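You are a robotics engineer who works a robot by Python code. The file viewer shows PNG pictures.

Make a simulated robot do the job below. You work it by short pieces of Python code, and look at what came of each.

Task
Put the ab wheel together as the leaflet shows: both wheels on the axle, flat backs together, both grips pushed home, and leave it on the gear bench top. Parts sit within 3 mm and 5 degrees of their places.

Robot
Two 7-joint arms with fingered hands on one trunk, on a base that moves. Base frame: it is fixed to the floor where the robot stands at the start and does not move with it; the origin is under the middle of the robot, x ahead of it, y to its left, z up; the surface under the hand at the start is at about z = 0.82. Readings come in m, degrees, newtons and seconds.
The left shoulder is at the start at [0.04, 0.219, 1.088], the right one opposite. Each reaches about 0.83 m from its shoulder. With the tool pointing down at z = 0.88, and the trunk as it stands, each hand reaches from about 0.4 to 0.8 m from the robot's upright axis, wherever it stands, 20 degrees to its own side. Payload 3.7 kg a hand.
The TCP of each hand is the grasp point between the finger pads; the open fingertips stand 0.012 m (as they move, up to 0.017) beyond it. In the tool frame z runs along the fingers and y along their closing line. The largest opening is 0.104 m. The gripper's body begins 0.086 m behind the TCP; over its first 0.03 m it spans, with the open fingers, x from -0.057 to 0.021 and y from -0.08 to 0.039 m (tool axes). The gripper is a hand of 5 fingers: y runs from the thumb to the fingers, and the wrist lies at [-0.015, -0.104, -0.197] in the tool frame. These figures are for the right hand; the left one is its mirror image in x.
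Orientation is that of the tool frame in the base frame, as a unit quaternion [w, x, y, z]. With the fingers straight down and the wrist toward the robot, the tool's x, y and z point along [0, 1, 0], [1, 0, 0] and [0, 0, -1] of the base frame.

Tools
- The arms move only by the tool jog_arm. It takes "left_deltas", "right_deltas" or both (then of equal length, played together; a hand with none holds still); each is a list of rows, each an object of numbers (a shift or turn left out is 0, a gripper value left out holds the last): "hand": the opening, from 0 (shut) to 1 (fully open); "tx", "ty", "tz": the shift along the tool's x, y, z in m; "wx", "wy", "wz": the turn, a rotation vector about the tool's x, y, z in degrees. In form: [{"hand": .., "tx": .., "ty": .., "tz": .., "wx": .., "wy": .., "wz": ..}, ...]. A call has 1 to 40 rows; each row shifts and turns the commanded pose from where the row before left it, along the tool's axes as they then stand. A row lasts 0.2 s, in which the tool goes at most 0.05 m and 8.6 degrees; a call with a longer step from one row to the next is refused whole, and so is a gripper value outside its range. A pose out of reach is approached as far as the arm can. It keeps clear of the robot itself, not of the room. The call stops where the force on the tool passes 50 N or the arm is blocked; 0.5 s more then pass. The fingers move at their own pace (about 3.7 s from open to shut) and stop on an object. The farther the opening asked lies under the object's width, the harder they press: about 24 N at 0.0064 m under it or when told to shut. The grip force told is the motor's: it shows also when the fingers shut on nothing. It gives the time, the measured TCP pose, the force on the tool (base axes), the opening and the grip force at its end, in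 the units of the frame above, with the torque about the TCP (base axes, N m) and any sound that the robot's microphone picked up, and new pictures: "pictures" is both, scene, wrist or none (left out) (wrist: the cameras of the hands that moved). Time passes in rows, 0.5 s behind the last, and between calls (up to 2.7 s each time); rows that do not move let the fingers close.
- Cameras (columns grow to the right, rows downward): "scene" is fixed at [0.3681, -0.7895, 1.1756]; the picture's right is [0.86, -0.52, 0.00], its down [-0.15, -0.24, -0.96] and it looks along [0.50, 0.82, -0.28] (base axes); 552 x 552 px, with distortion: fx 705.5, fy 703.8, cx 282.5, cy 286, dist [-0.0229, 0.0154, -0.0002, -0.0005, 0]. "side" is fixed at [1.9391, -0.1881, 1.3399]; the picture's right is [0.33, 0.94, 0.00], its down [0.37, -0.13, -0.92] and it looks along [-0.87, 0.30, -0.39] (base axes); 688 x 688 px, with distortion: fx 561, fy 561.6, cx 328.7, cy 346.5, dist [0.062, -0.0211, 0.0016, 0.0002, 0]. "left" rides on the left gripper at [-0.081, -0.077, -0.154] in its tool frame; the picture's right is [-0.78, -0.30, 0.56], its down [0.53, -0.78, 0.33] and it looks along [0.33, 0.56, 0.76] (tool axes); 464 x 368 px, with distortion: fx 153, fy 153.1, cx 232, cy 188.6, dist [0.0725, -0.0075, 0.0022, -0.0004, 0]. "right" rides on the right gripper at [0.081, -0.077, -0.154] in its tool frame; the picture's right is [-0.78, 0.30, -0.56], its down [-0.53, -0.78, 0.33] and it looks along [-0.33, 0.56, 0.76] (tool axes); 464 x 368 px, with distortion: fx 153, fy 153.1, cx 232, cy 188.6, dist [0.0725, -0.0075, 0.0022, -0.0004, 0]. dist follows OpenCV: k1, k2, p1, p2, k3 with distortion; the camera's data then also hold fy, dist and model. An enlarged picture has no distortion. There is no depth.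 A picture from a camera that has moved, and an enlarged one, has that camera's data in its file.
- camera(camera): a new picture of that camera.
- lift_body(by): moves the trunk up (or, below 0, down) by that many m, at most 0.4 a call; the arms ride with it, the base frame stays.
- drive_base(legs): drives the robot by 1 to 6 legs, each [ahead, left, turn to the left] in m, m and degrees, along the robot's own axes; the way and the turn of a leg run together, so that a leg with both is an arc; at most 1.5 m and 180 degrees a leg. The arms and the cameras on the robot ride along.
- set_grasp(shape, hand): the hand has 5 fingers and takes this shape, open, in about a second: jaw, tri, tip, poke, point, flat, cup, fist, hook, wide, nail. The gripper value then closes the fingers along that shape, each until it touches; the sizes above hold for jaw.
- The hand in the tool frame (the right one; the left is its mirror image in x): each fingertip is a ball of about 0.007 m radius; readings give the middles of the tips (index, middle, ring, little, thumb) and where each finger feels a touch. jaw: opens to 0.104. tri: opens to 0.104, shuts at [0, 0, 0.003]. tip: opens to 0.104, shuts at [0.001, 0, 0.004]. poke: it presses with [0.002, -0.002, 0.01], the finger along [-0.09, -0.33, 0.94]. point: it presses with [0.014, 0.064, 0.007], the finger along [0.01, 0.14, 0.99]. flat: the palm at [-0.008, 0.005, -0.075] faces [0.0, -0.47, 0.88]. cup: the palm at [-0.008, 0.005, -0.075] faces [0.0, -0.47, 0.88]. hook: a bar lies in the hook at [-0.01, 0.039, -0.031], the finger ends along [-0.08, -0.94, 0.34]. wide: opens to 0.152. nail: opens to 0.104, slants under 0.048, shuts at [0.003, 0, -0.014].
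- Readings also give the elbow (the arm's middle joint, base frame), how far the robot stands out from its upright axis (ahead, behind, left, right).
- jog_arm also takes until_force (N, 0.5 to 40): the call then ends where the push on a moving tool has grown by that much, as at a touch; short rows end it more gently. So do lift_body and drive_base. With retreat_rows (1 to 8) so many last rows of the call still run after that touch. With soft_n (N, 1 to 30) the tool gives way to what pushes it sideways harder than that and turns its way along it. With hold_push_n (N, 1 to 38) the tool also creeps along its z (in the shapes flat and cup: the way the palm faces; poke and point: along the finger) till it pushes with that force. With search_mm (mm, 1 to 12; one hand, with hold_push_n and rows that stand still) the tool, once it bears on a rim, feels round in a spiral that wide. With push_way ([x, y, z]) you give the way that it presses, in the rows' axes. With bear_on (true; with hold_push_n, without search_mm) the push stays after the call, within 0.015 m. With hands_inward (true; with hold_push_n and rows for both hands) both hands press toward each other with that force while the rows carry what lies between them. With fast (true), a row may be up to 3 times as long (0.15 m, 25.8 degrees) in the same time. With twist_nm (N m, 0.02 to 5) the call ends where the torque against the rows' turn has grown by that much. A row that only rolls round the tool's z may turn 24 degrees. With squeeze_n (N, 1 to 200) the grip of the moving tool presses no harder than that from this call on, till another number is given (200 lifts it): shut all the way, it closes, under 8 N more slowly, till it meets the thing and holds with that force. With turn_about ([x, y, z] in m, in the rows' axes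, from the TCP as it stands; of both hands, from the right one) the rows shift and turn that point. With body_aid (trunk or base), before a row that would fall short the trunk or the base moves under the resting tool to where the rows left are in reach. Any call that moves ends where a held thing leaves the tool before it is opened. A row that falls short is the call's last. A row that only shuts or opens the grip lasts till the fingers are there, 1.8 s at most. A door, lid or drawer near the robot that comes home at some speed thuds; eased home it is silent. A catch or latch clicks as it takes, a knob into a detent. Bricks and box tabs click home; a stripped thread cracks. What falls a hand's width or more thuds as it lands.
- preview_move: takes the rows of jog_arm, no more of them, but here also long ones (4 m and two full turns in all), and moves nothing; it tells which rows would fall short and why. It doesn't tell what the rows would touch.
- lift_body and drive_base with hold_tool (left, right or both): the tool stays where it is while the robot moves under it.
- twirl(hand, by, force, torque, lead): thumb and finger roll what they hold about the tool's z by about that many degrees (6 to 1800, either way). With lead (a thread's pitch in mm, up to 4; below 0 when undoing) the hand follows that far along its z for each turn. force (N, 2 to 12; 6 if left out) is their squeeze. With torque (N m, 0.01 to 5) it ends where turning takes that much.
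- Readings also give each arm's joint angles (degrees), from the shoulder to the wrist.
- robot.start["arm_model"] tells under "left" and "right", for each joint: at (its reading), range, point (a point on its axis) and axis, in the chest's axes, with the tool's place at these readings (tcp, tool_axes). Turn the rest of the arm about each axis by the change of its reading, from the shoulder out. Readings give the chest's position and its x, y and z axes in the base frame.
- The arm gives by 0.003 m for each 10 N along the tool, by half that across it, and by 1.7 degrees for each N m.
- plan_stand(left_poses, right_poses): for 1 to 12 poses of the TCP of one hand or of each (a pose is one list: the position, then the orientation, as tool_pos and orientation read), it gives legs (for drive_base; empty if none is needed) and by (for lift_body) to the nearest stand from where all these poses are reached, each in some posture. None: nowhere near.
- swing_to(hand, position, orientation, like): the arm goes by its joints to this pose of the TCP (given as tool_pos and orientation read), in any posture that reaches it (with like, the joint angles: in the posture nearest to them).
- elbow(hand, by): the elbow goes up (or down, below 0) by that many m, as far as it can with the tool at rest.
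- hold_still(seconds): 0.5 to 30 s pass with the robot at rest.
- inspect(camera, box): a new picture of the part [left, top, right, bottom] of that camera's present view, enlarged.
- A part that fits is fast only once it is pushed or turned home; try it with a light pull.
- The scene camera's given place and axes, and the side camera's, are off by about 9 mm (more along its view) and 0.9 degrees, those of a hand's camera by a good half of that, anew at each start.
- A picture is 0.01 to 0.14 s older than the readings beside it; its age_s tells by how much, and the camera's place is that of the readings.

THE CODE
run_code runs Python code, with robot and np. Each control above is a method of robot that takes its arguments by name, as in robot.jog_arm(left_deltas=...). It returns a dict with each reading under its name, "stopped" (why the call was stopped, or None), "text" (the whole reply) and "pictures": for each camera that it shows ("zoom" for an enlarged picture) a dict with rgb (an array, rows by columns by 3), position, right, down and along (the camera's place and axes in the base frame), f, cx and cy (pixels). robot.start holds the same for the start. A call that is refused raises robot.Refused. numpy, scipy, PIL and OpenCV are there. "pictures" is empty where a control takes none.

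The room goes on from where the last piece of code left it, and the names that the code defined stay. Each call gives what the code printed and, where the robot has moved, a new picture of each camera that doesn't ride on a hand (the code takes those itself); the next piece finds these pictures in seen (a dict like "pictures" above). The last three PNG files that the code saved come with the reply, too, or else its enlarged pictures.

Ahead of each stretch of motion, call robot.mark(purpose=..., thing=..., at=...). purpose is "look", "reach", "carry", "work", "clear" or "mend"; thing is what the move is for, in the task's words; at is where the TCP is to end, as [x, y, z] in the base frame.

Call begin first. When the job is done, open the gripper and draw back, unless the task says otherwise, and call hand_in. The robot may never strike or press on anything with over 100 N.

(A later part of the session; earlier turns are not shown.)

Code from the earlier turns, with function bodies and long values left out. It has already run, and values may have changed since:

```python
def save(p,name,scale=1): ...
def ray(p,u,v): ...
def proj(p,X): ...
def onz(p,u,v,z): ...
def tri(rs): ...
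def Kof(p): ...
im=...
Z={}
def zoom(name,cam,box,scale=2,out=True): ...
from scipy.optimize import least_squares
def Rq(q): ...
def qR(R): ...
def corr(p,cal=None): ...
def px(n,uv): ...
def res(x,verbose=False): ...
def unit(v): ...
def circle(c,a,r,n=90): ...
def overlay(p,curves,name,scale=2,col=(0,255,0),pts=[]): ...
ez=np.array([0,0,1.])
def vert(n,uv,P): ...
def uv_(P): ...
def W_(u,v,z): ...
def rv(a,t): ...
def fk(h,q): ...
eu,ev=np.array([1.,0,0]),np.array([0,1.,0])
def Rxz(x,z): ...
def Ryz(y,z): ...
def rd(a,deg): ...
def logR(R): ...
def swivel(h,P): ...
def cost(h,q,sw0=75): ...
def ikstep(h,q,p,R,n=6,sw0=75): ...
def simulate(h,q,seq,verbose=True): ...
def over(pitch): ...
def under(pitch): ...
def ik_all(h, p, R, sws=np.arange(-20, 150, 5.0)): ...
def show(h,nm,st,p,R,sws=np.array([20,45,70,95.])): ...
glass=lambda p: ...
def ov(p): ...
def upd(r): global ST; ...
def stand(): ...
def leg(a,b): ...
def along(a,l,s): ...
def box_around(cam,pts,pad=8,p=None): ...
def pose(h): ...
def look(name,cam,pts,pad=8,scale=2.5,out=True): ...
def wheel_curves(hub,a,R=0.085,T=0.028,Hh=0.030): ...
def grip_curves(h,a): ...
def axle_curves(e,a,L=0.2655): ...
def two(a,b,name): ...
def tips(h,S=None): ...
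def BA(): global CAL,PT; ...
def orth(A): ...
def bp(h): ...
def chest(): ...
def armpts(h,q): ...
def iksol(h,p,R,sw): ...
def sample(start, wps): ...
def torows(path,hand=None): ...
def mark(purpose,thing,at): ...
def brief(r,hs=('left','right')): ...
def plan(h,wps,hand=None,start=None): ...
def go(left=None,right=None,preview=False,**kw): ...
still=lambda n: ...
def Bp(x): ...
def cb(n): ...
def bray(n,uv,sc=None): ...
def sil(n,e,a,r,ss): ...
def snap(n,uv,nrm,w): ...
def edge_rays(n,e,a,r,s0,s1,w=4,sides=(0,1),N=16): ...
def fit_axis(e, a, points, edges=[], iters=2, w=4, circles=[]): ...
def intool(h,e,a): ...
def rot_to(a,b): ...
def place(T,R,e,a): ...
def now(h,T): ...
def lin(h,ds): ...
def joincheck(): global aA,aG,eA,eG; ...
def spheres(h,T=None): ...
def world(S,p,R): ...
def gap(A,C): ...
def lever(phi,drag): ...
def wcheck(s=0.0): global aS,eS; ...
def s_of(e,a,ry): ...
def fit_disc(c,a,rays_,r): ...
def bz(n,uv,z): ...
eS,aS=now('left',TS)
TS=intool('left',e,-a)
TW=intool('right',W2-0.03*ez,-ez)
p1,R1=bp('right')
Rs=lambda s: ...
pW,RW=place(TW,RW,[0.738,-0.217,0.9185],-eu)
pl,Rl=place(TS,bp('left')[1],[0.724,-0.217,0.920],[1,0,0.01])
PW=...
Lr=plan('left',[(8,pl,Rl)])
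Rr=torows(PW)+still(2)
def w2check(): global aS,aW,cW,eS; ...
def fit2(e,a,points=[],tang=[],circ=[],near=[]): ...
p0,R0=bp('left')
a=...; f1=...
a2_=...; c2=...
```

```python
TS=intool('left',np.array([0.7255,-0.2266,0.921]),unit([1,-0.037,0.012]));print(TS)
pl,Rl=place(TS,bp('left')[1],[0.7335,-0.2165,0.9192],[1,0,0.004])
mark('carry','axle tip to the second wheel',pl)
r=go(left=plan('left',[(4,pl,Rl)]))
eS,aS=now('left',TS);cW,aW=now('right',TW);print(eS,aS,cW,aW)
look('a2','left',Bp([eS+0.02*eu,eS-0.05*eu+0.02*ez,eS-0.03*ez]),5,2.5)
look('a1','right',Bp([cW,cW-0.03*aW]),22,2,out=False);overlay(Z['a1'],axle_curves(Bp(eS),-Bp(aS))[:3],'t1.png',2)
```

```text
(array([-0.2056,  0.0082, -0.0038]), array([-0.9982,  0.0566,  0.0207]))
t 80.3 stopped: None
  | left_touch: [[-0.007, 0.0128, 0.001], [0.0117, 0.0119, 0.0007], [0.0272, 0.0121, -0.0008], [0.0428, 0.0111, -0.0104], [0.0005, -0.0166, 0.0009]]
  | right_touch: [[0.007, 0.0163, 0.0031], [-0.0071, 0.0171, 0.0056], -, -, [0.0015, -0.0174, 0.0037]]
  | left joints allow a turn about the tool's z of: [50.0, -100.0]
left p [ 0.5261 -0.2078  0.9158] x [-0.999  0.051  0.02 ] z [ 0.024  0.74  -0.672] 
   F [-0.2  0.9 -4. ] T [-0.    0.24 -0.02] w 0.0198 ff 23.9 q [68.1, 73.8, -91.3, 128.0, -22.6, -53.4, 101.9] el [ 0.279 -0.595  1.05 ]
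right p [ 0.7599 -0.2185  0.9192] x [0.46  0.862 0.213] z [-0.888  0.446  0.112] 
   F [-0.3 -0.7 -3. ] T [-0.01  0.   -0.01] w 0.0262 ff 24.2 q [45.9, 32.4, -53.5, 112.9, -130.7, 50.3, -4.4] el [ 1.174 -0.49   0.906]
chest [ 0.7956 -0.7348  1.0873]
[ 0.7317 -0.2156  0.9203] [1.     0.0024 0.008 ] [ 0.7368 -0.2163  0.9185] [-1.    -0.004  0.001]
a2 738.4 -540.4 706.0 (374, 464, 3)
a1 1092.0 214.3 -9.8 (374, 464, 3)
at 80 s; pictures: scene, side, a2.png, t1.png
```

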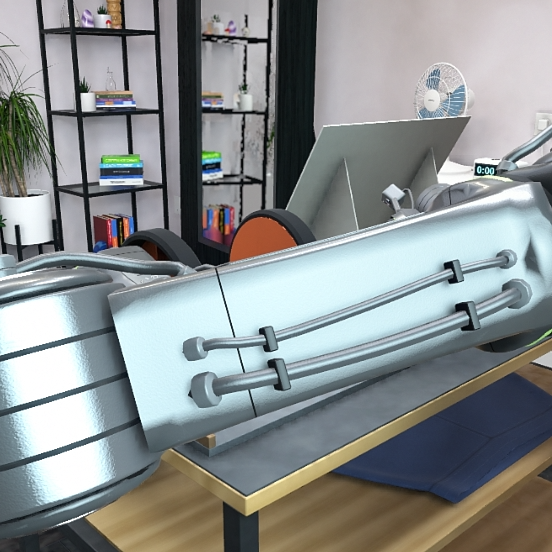

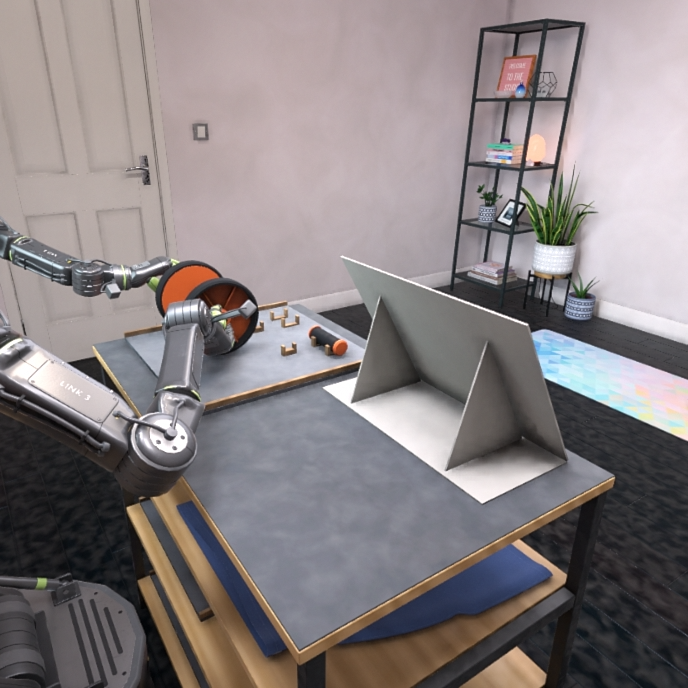

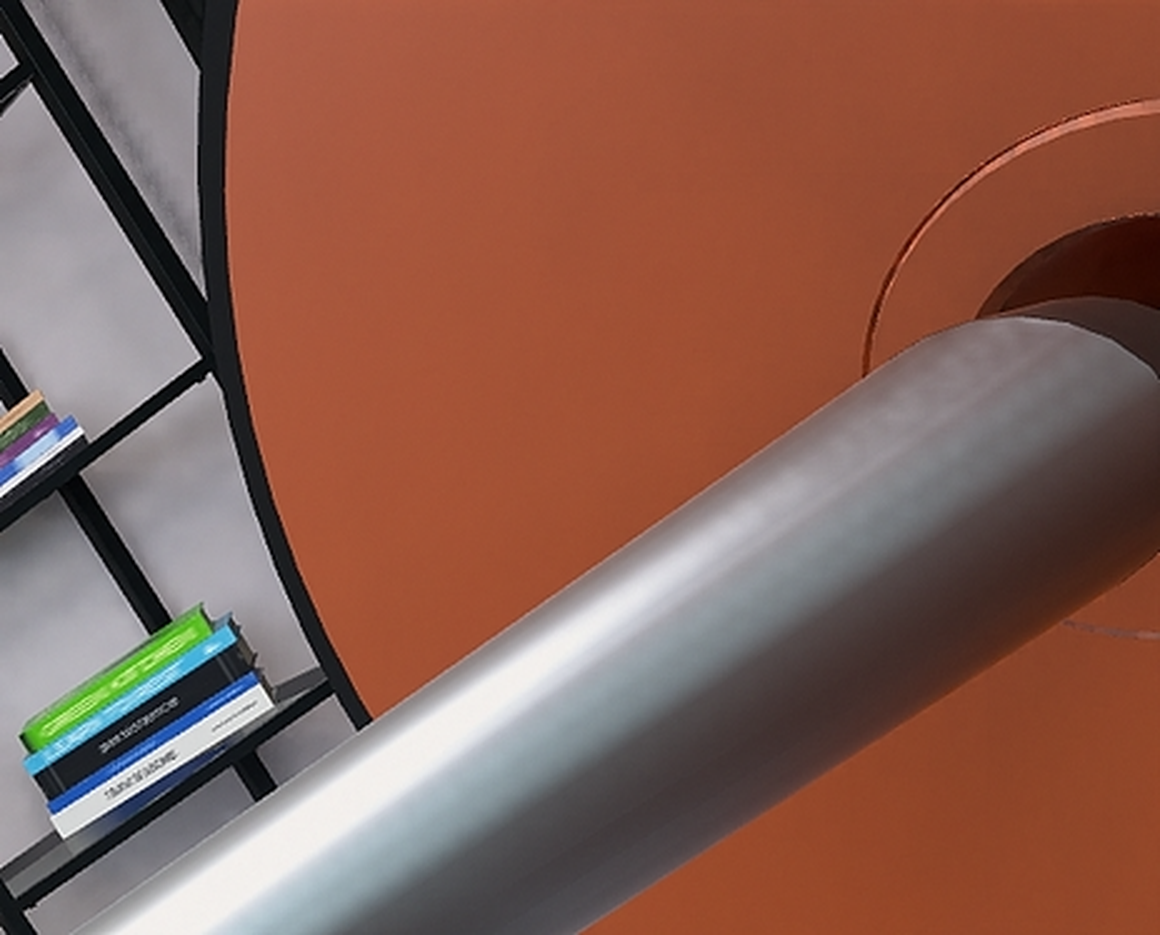

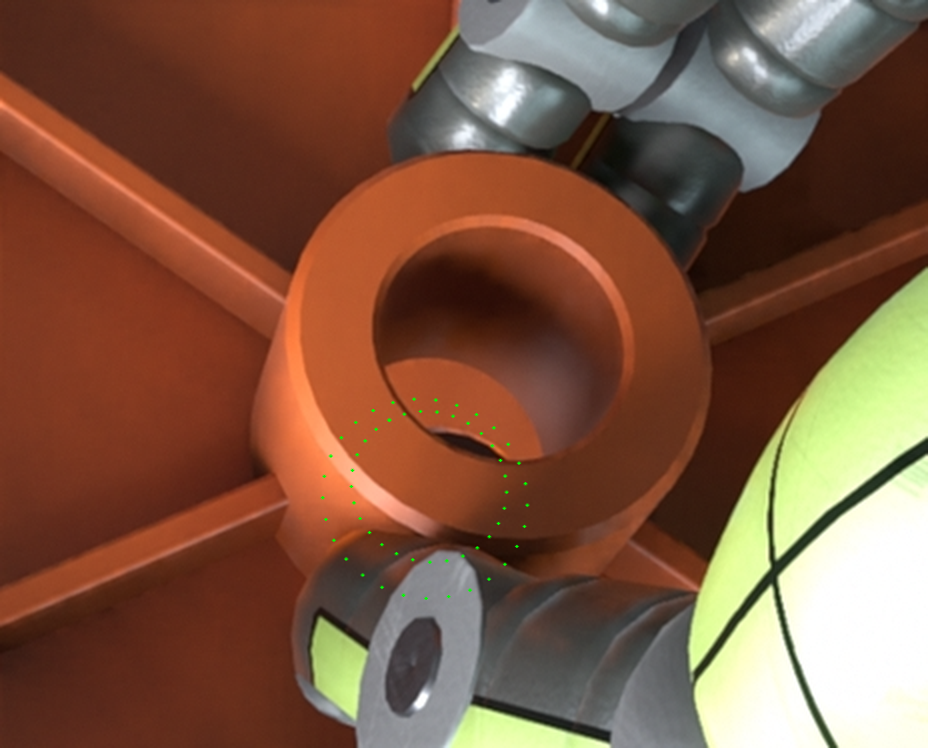

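```python
def cres(n,uvs,c,A,rr):
    out=[]
    for uv in uvs:
        o,d=bray(n,uv);P=o+d*((c-o)@A)/(d@A)-c;t=np.cross(A,unit(P));nn=unit(np.cross(t,d));out.append((np.linalg.norm(P)-rr)*abs(unit(P)@nn))
    return out
def res(x):
    dt,dl,dr=x[:3],x[3:6],x[6:9];A=unit(aS+[0,x[9],x[10]]);r=[]
    cl=cW+dl;cr=cW+dr
    r+=cres('a1',[(387,364),(440,360),(508,390),(542,450)],cr+0.0007*eu,eu,0.0105)+cres('a1',[(374,325),(497,214),(635,345),(520,463)],cr+0.03*eu,eu,0.0112)
    r+=cres('a1',[(440,434),(470,439),(499,454)],cr+dt,A,0.0075)+cres('a1',[(430,429),(465,430),(503,450)],cr+dt-0.004*A,A,0.01)
    r+=cres('a2',[(865,370),(905,245),(1000,155),(1150,100),(1140,637)],cl,eu,0.018)+cres('a2',[(980,312),(1060,240),(1150,214)],cl,eu,0.0112)
    r+=cres('a2',[(975,322),(1030,318),(1100,337),(1158,378)],cl+dt-0.004*A,A,0.01)
    for uv in [(863,378),(372,722),(1062,622),(580,933)]:
        o,d=bray('a2',uv);r.append(abs((cl+dt-o)@unit(np.cross(A,d)))-0.01)
    return np.r_[np.array(r)/0.0002,dl/0.003,dr/0.001,x[9:]/0.02]
so=least_squares(res,np.r_[eS-cW,np.zeros(8)],x_scale=0.001);print(so.x*1000,(so.fun*0.2).round(1),np.sqrt(np.diag(np.linalg.inv(so.jac.T@so.jac)))[:3]*1000)
```

```text
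[-5.8982 -1.8811  1.2856  2.6341  1.399  -0.2649 -0.8735 -0.1076  0.8894 -0.7524 -8.8219] [ 0.8 -0.1 -0.7 -1.2 -1.1  0.1  0.6 -0.   0.1  0.1  0.2 -0.2  0.  -0.  -0.5 -0.   0.  -0.2 -0.1  0.2  0.1 -0.2  0.1  0.  -0.1 -0.1  0.3  0.1  0.1  0.1  0.2
  0.1 -0.  -0.2 -0.   0.2 -0.  -0.1] [0.2175 0.2603 0.1377]
at 80 s; pictures: none, as the robot has not moved
```

```python
p0,R0=bp('left')
rows=lin('left',[[0.003,0.0017,-0.0015]]+[[0.005,0,0]]*29)
pv=go(left=rows,preview=True)
if pv['text'].startswith('every row'):
    mark('work','axle through the second wheel, flat backs together',p0+0.142*eu)
    r=go(left=rows,until_force=7)
    eS,aS=now('left',TS);cW,aW=now('right',TW);print(eS,aS,cW,aW,eS-cW)
    pts=np.vstack(wheel_curves(Bp(cW-0.03*aW),-Bp(aW))+[Bp([eS,eS-0.2*eu])])
    look('a2','left',pts,10,2.5);look('a1','right',pts,10,2.5);look('a4','scene',pts,10,2)
```

```text
every row is in reach
left fingertips at the last pose, as now bent (base frame): [[0.709, -0.029, 0.923], [0.691, -0.032, 0.923], [0.676, -0.037, 0.927], [0.663, -0.05, 0.934], [0.706, -0.055, 0.896]]
t 81.9 stopped: stopped in row 5 (left hand): the force on the tool changed by as much as was asked; the commanded pose now lies on the row's line, as far along as the tool got
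  | left_touch: [[-0.0067, 0.013, 0.0022], [0.0104, 0.0115, 0.0022], [0.0277, 0.0118, -0.0008], [0.0432, 0.0113, -0.011], [0.0008, -0.0158, 0.0005]]
  | right_touch: [[0.0074, 0.0153, 0.0036], [-0.0071, 0.0165, 0.0054], -, -, [0.001, -0.0175, 0.0021]]
  | left joints allow a turn about the tool's z of: [70.0, -100.0]
  | stopped in row 5 (left hand): the force on the tool changed by as much as was asked; the commanded pose now lies on the row's line, as far along as the tool got
left p [ 0.5369 -0.2067  0.9137] x [-0.999  0.043  0.022] z [ 0.017  0.739 -0.674] 
   F [ 0.   0.  -4.1] T [0.06 0.23 0.  ] w 0.0185 ff 23.6 q [67.5, 71.6, -90.7, 128.2, -21.7, -56.1, 100.5] el [ 0.284 -0.59   1.041]
right p [ 0.7643 -0.2179  0.9183] x [0.464 0.86  0.213] z [-0.886  0.452  0.105] 
   F [ 1.   0.2 -2.4] T [ 0.04 -0.02 -0.01] w 0.0258 ff 23.7 q [45.9, 32.7, -53.4, 113.0, -130.7, 50.7, -4.2] el [ 1.174 -0.492  0.902]
chest [ 0.7956 -0.7349  1.0873]
[ 0.7426 -0.2129  0.9179] [0.9999 0.0105 0.0064] [ 0.7413 -0.2155  0.9175] [-1.      0.0025 -0.0051] [0.0013 0.0027 0.0004]
a2 167.7 231.6 192.1 (374, 464, 3)
a1 364.0 230.6 86.7 (374, 464, 3)
a4 1737.0 410.3 300.6 (552, 552, 3)
at 82 s; pictures: scene, side, a2.png, a1.png, a4.png
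```

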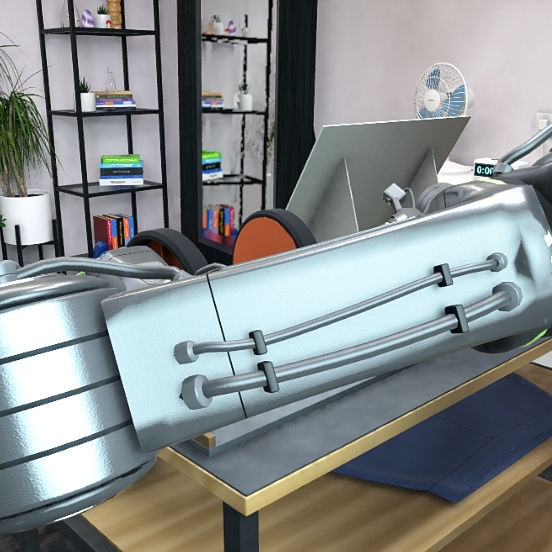

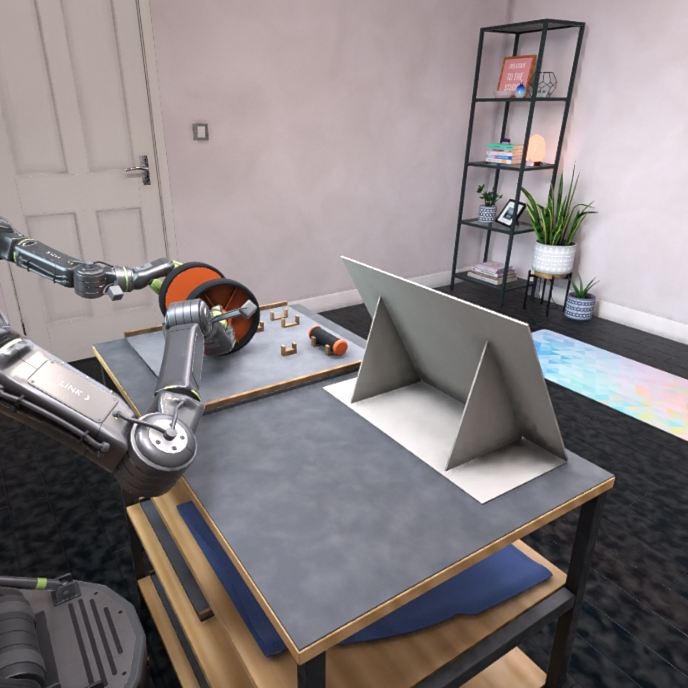

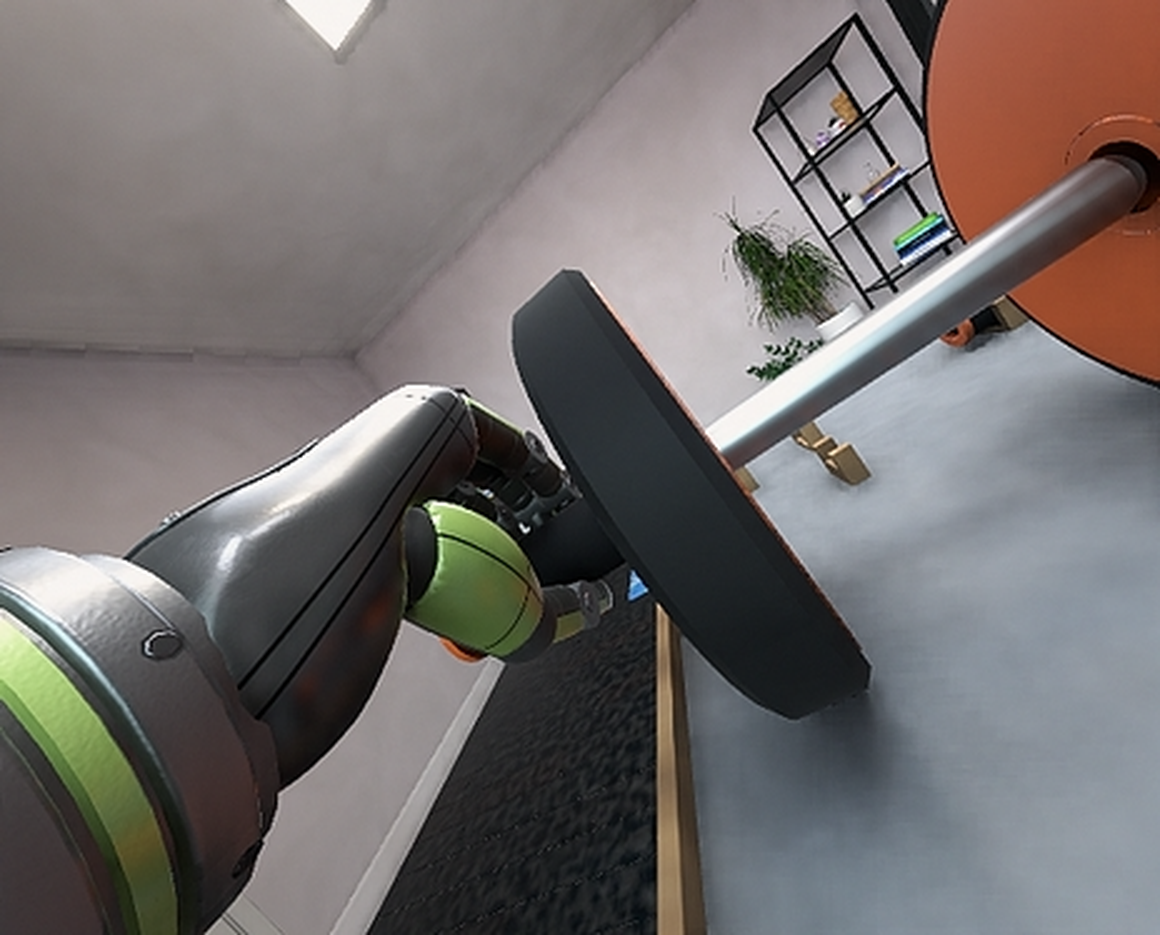

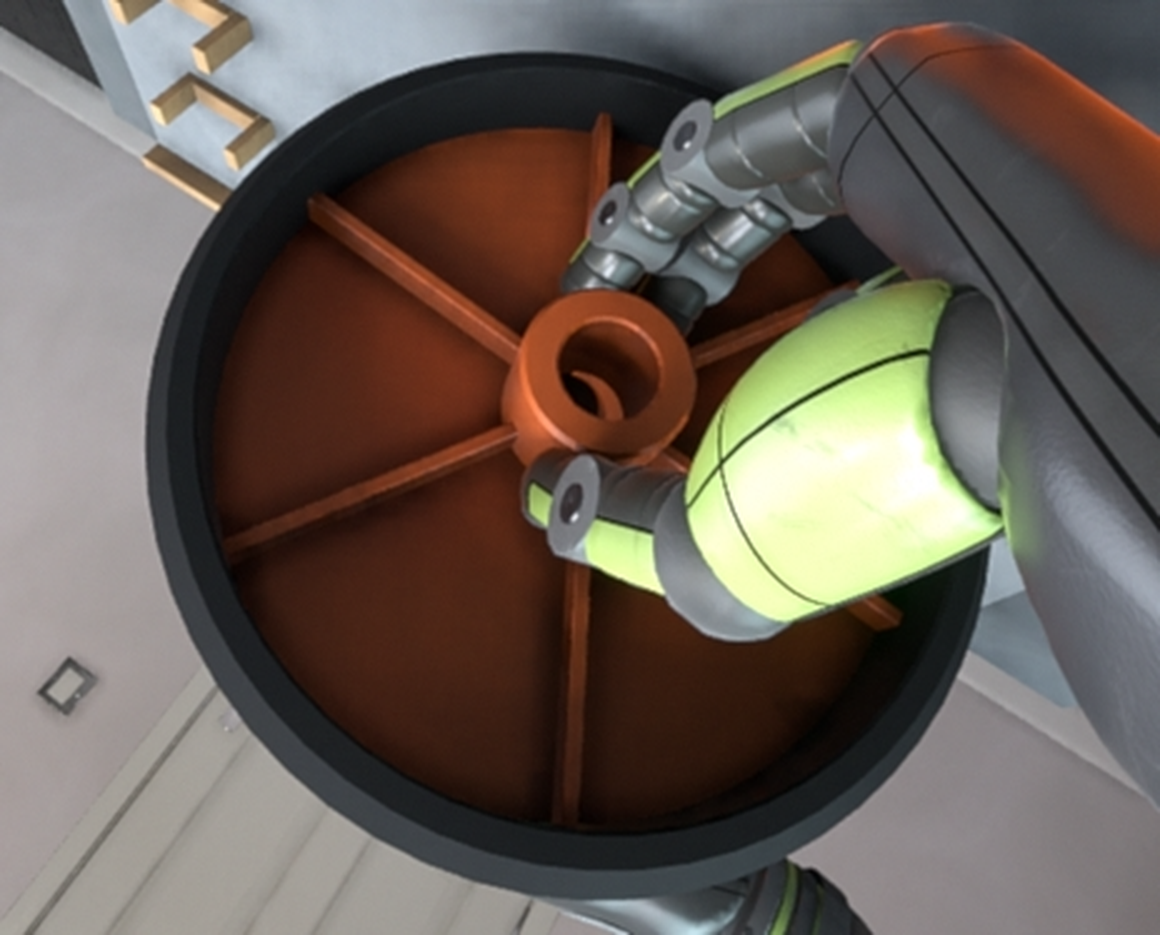

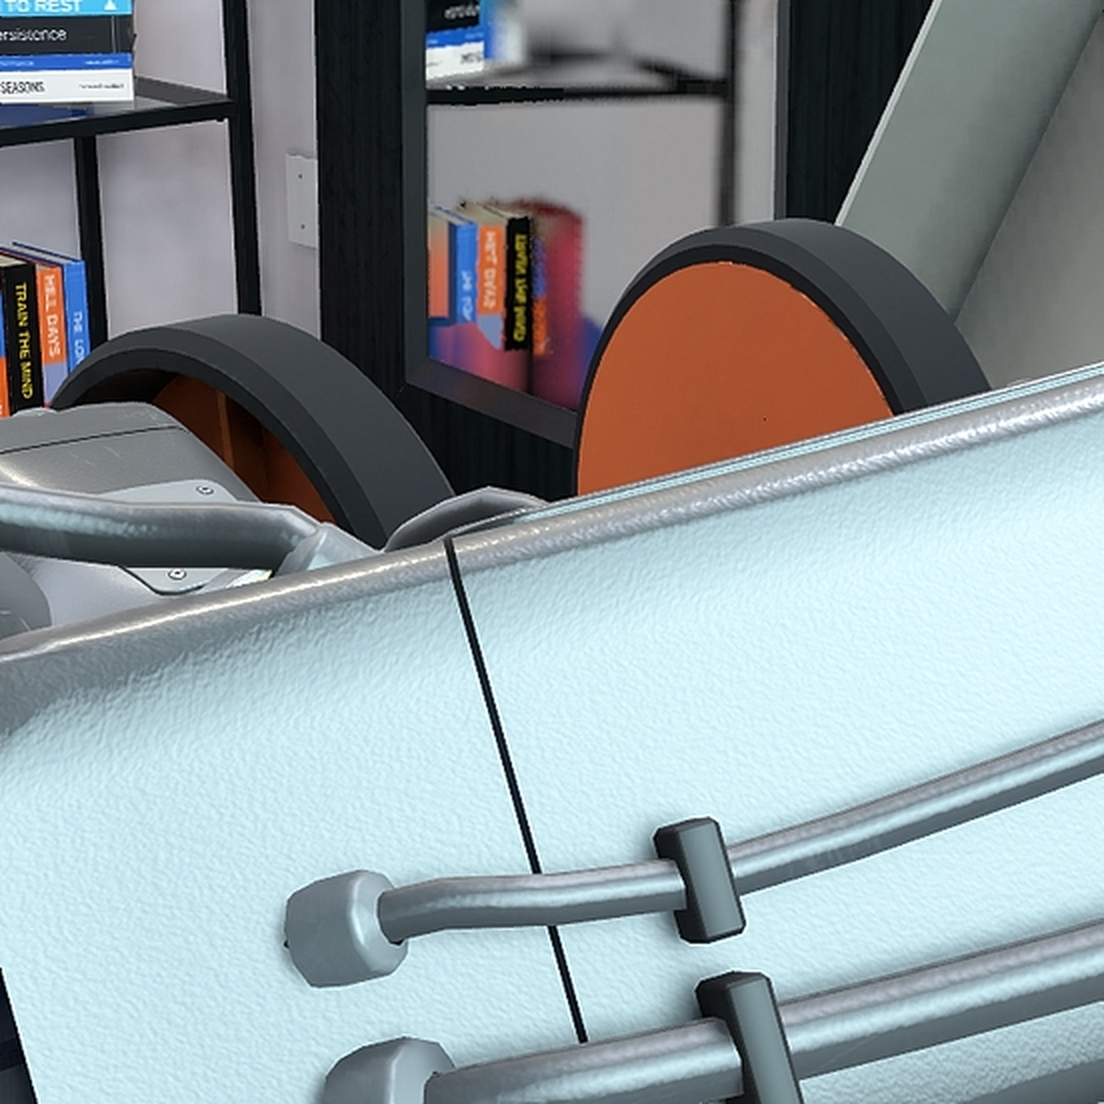

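```python
import inspect as _I
eS,aS=now('left',TS); cW,aW=now('right',TW)
print(eS,aS,cW,aW)
look('a1','right',Bp([cW,cW-0.03*aW]),22,2)
look('a2','left',Bp([cW,eS-0.02*aS]),22,2)
```

```text
[ 0.7426 -0.2129  0.9179] [0.9999 0.0105 0.0064] [ 0.7413 -0.2155  0.9175] [-1.      0.0025 -0.0051]
a1 1092.0 214.3 -9.8 (374, 464, 3)
a2 920.9 -843.0 791.0 (374, 464, 3)
at 82 s; pictures: a1.png, a2.png
```

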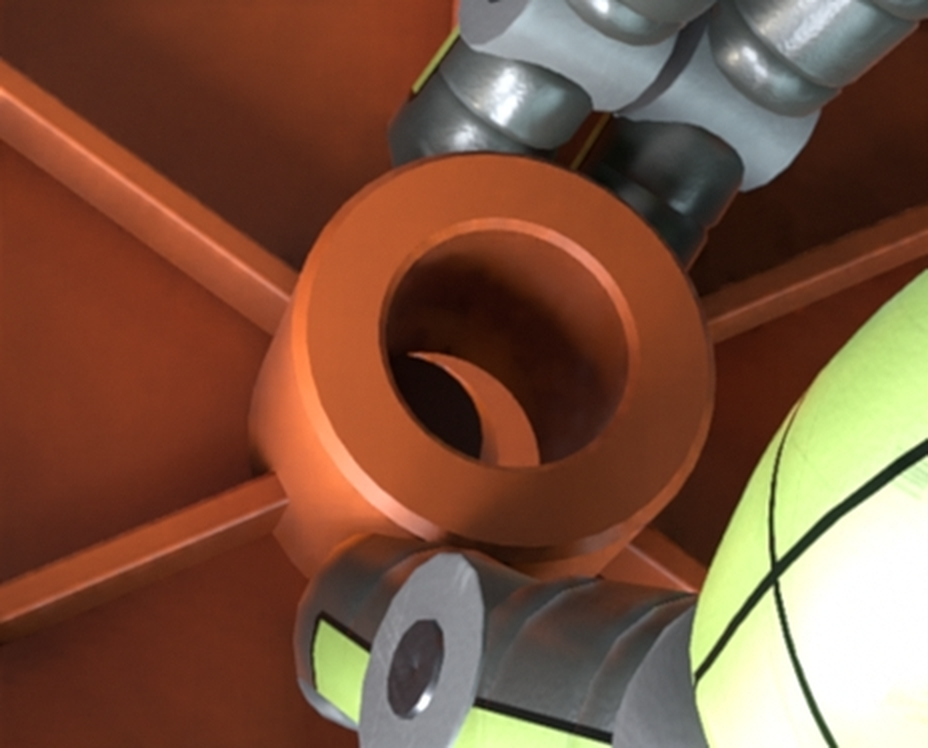

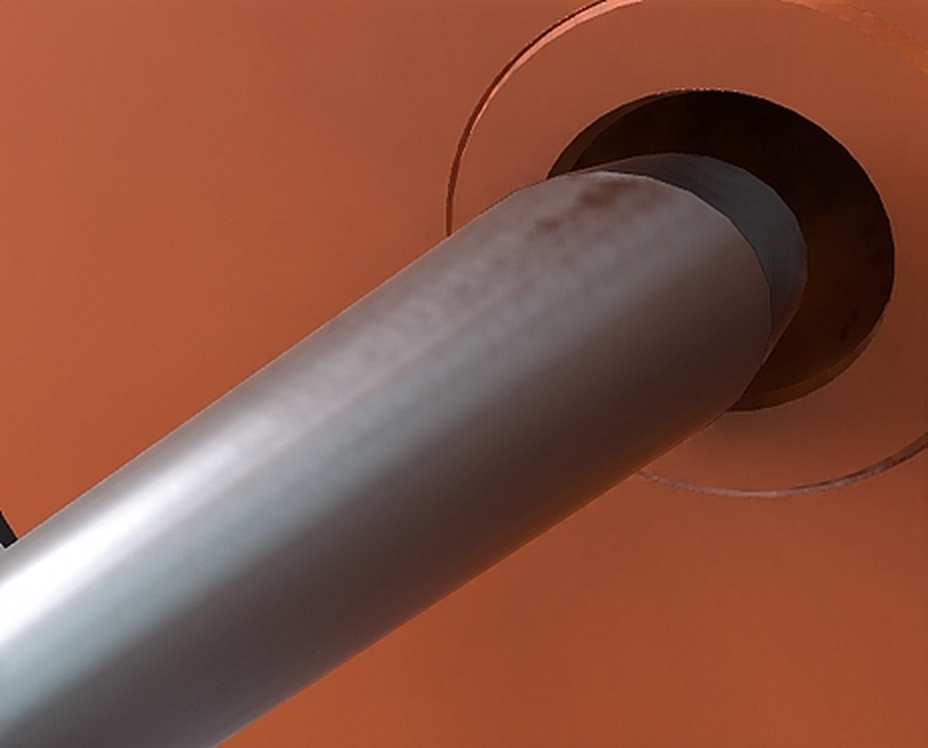

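```python
def onplane(n,uv,p0,nrm):
    o,d=bray(n,uv); return o+d*((p0-o)@nrm)/(d@nrm)
from scipy.optimize import least_squares
def circfit(n,uvs,p0,nrm,r=None):
    P=np.array([onplane(n,uv,p0,nrm) for uv in uvs])[:,1:]
    if r is None:
        s=least_squares(lambda x:np.linalg.norm(P-x[:2],axis=1)-x[2],[p0[1],p0[2],0.01])
    else:
        s=least_squares(lambda x:np.linalg.norm(P-x[:2],axis=1)-r,[p0[1],p0[2]])
    return s.x,np.abs(s.fun).max()
print(bray('a2',(500,300)),bray('a1',(450,400)))
for du in (0,0.002,-0.002):
    p0=cW+du*eu
    print(du)
    print(' rim',circfit('a2',[(550,177),(600,120),(700,90),(780,108),(850,170),(893,260),(880,320),(830,378),(745,409)],p0,aW))
    print(' ring',circfit('a2',[(447,232),(462,135),(520,50),(585,5),(640,473),(760,497),(850,484),(925,450)],p0,aW))
    print(' tip',circfit('a2',[(670,153),(730,165),(780,200),(806,255),(798,295)],p0,aW,0.0075))
    print(' cham',circfit('a2',[(580,172),(650,179),(720,215),(762,265),(771,320)],p0-0.004*eu,aW,0.010))
    print(' R bore',circfit('a1',[(415,352),(460,357),(500,382),(528,420),(539,462)],p0+0.001*eu,aW,0.0105))
    print(' R cham',circfit('a1',[(410,355),(445,371),(472,402),(482,435),(480,460)],p0-0.004*eu,aW,0.010))
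    print(' R hubrim',circfit('a1',[(381,320),(410,255),(490,218),(570,238),(625,295),(638,360),(600,440),(510,466),(420,420)],p0+0.058*eu,aW))
```

```text
(array([ 0.6093, -0.3761,  0.9561]), array([ 0.5998,  0.7844, -0.1577])) (array([ 0.9355, -0.2331,  0.998 ]), array([-0.9116,  0.096 , -0.3998]))
0
 rim (array([-0.2148,  0.9187,  0.0107]), np.float64(0.0006667575860766824))
 ring (array([-0.2178,  0.9189,  0.0177]), np.float64(0.0004220764945529164))
 tip (array([-0.2135,  0.919 ]), np.float64(8.606006326494515e-05))
 cham (array([-0.2131,  0.9188]), np.float64(9.229346244018534e-05))
 R bore (array([-0.2139,  0.9192]), np.float64(9.942543107368043e-05))
 R cham (array([-0.2089,  0.9188]), np.float64(0.00021052756914106616))
 R hubrim (array([-0.2199,  0.9319,  0.0091]), np.float64(0.00019254958262722097))
0.002
 rim (array([-0.2123,  0.9181,  0.0108]), np.float64(0.0006769074689833982))
 ring (array([-0.2154,  0.9184,  0.018 ]), np.float64(0.00042850335824347677))
 tip (array([-0.2112,  0.9185]), np.float64(0.00010320465436705183))
 cham (array([-0.2107,  0.9183]), np.float64(8.597884356260216e-05))
 R bore (array([-0.2141,  0.9201]), np.float64(0.00010575125974087406))
 R cham (array([-0.2091,  0.9197]), np.float64(0.00022144334091638192))
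 R hubrim (array([-0.2201,  0.9329,  0.0089]), np.float64(0.0001897337560948717))
-0.002
 rim (array([-0.2173,  0.9192,  0.0105]), np.float64(0.0006566061012219671))
 ring (array([-0.2202,  0.9195,  0.0174]), np.float64(0.0004156520976262533))
 tip (array([-0.2159,  0.9196]), np.float64(8.8539995955564e-05))
 cham (array([-0.2155,  0.9193]), np.float64(9.860665780058245e-05))
 R bore (array([-0.2137,  0.9183]), np.float64(9.67602346496222e-05))
 R cham (array([-0.2087,  0.9179]), np.float64(0.0001992726103164661))
 R hubrim (array([-0.2197,  0.931 ,  0.0092]), np.float64(0.00019536583460021302))
at 82 s; pictures: none, as the robot has not moved
```

```python
pL,RL=bp('left')
a=unit(np.array([1,0.015,0.005]))
ds=[[-0.001,-0.0023,0],[0,-0.0023,0]]+[list(a*0.004)]*3+[list(a*0.0123)]*10+[list(a*0.002)]*3
mark('work','second wheel onto the axle, flat back to flat back',pL+np.sum(ds,axis=0))
r=go(left=lin('left',ds),until_force=6,pictures='wrist')
eS,aS=now('left',TS); cW,aW=now('right',TW)
print(eS,aS,cW,aW)
```

```text
t 89.0 stopped: stopped in row 18 (left hand): the force on the tool changed by as much as was asked; the commanded pose now lies on the row's line, as far along as the tool got
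  | left_touch: [[-0.0047, 0.0127, 0.0011], [0.0101, 0.0123, 0.0011], [0.0271, 0.012, -0.0012], [0.0433, 0.0119, -0.0119], [0.0019, -0.0156, 0.0011]]
  | right_touch: [[0.0059, 0.0182, 0.0037], [-0.0058, 0.0172, 0.004], -, -, [0.0013, -0.0166, 0.0016]]
  | left joints allow a turn about the tool's z of: [90.0, -100.0]
  | stopped in row 18 (left hand): the force on the tool changed by as much as was asked; the commanded pose now lies on the row's line, as far along as the tool got
left p [ 0.6738 -0.2098  0.914 ] x [-0.998  0.053  0.023] z [ 0.024  0.742 -0.67 ] 
   F [-2.1 -0.4 -4. ] T [-0.01  0.24 -0.06] w 0.0198 ff 24.1 q [67.4, 46.2, -91.0, 128.2, -18.6, -79.7, 91.6] el [ 0.362 -0.482  0.997]
right p [ 0.7684 -0.218   0.918 ] x [0.464 0.859 0.215] z [-0.886  0.453  0.102] 
   F [ 1.8 -0.  -1.5] T [ 0.02 -0.05  0.02] w 0.0272 ff 24.1 q [46.0, 33.1, -53.3, 113.2, -130.6, 50.9, -4.2] el [ 1.175 -0.489  0.907]
chest [ 0.7956 -0.7346  1.0867]
[ 0.8793 -0.218   0.9179] [1.     0.0005 0.0049] [ 0.7453 -0.2156  0.9171] [-1.      0.0029 -0.0087]
at 89 s; pictures: scene, side
```

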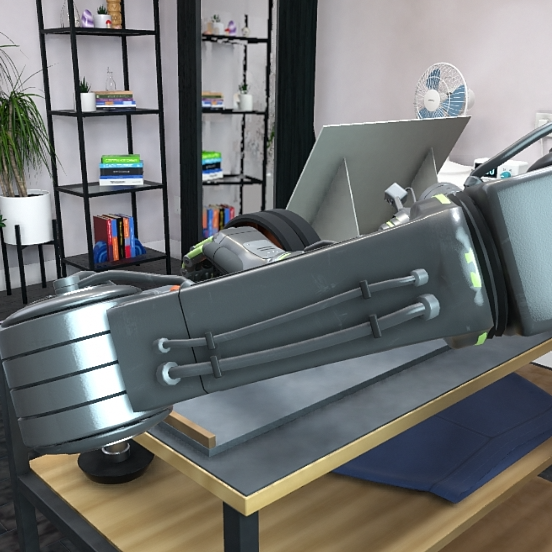

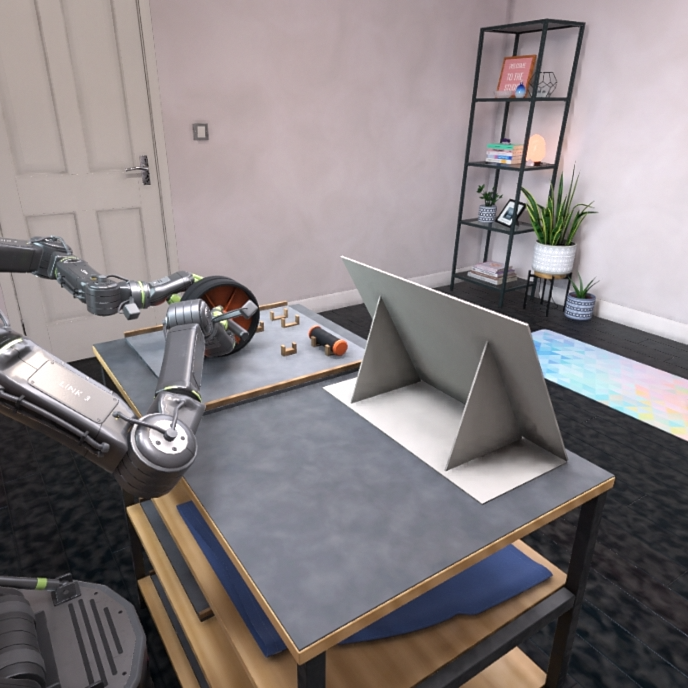

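```python
from PIL import Image
im=np.hstack([r['pictures']['left']['rgb'],r['pictures']['right']['rgb']])
Image.fromarray(im).resize((im.shape[1]*2,im.shape[0]*2),Image.LANCZOS).save('w.png')
look('b1','side',Bp([[0.7965,-0.0015,0.87],[0.9063,-0.0015,0.83]]),20,1.5,out=False)
overlay(Z['b1'],grip_curves(Bp([0.7965,-0.0015,0.8505]),Bp(eu)),'b1.png',1.5)
look('b2','scene',Bp([[0.745,-0.215,1.0],[0.70,-0.215,0.96],[0.79,-0.215,0.96]]),25,1.5)
```

```text
Traceback (most recent call last):
  File "code63", line 2, in <module>
    im=np.hstack([r['pictures']['left']['rgb'],r['pictures']['right']['rgb']])
                                               ~~~~~~~~~~~~~^^^^^^^^^
KeyError: 'right'
at 89 s; pictures: none, as the robot has not moved
```

```python
def wr(name='w.png'):
    a=robot.camera(camera='left')['pictures']['left']; b=robot.camera(camera='right')['pictures']['right']
    im=np.hstack([a['rgb'],b['rgb']])
    Image.fromarray(im).resize((im.shape[1]*2,im.shape[0]*2),Image.LANCZOS).save(name)
wr()
look('b1','side',Bp([[0.7965,-0.0015,0.87],[0.9063,-0.0015,0.83]]),20,1.5,out=False)
overlay(Z['b1'],grip_curves(Bp([0.7965,-0.0015,0.8505]),Bp(eu)),'b1.png',1.5)
look('b2','scene',Bp([[0.745,-0.215,1.0],[0.70,-0.215,0.96],[0.79,-0.215,0.96]]),25,1.5)
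```

```text
b1 5362.3 350.6 405.9 (688, 688, 3)
b2 3740.1 358.1 563.1 (552, 552, 3)
at 89 s; pictures: w.png, b1.png, b2.png
```

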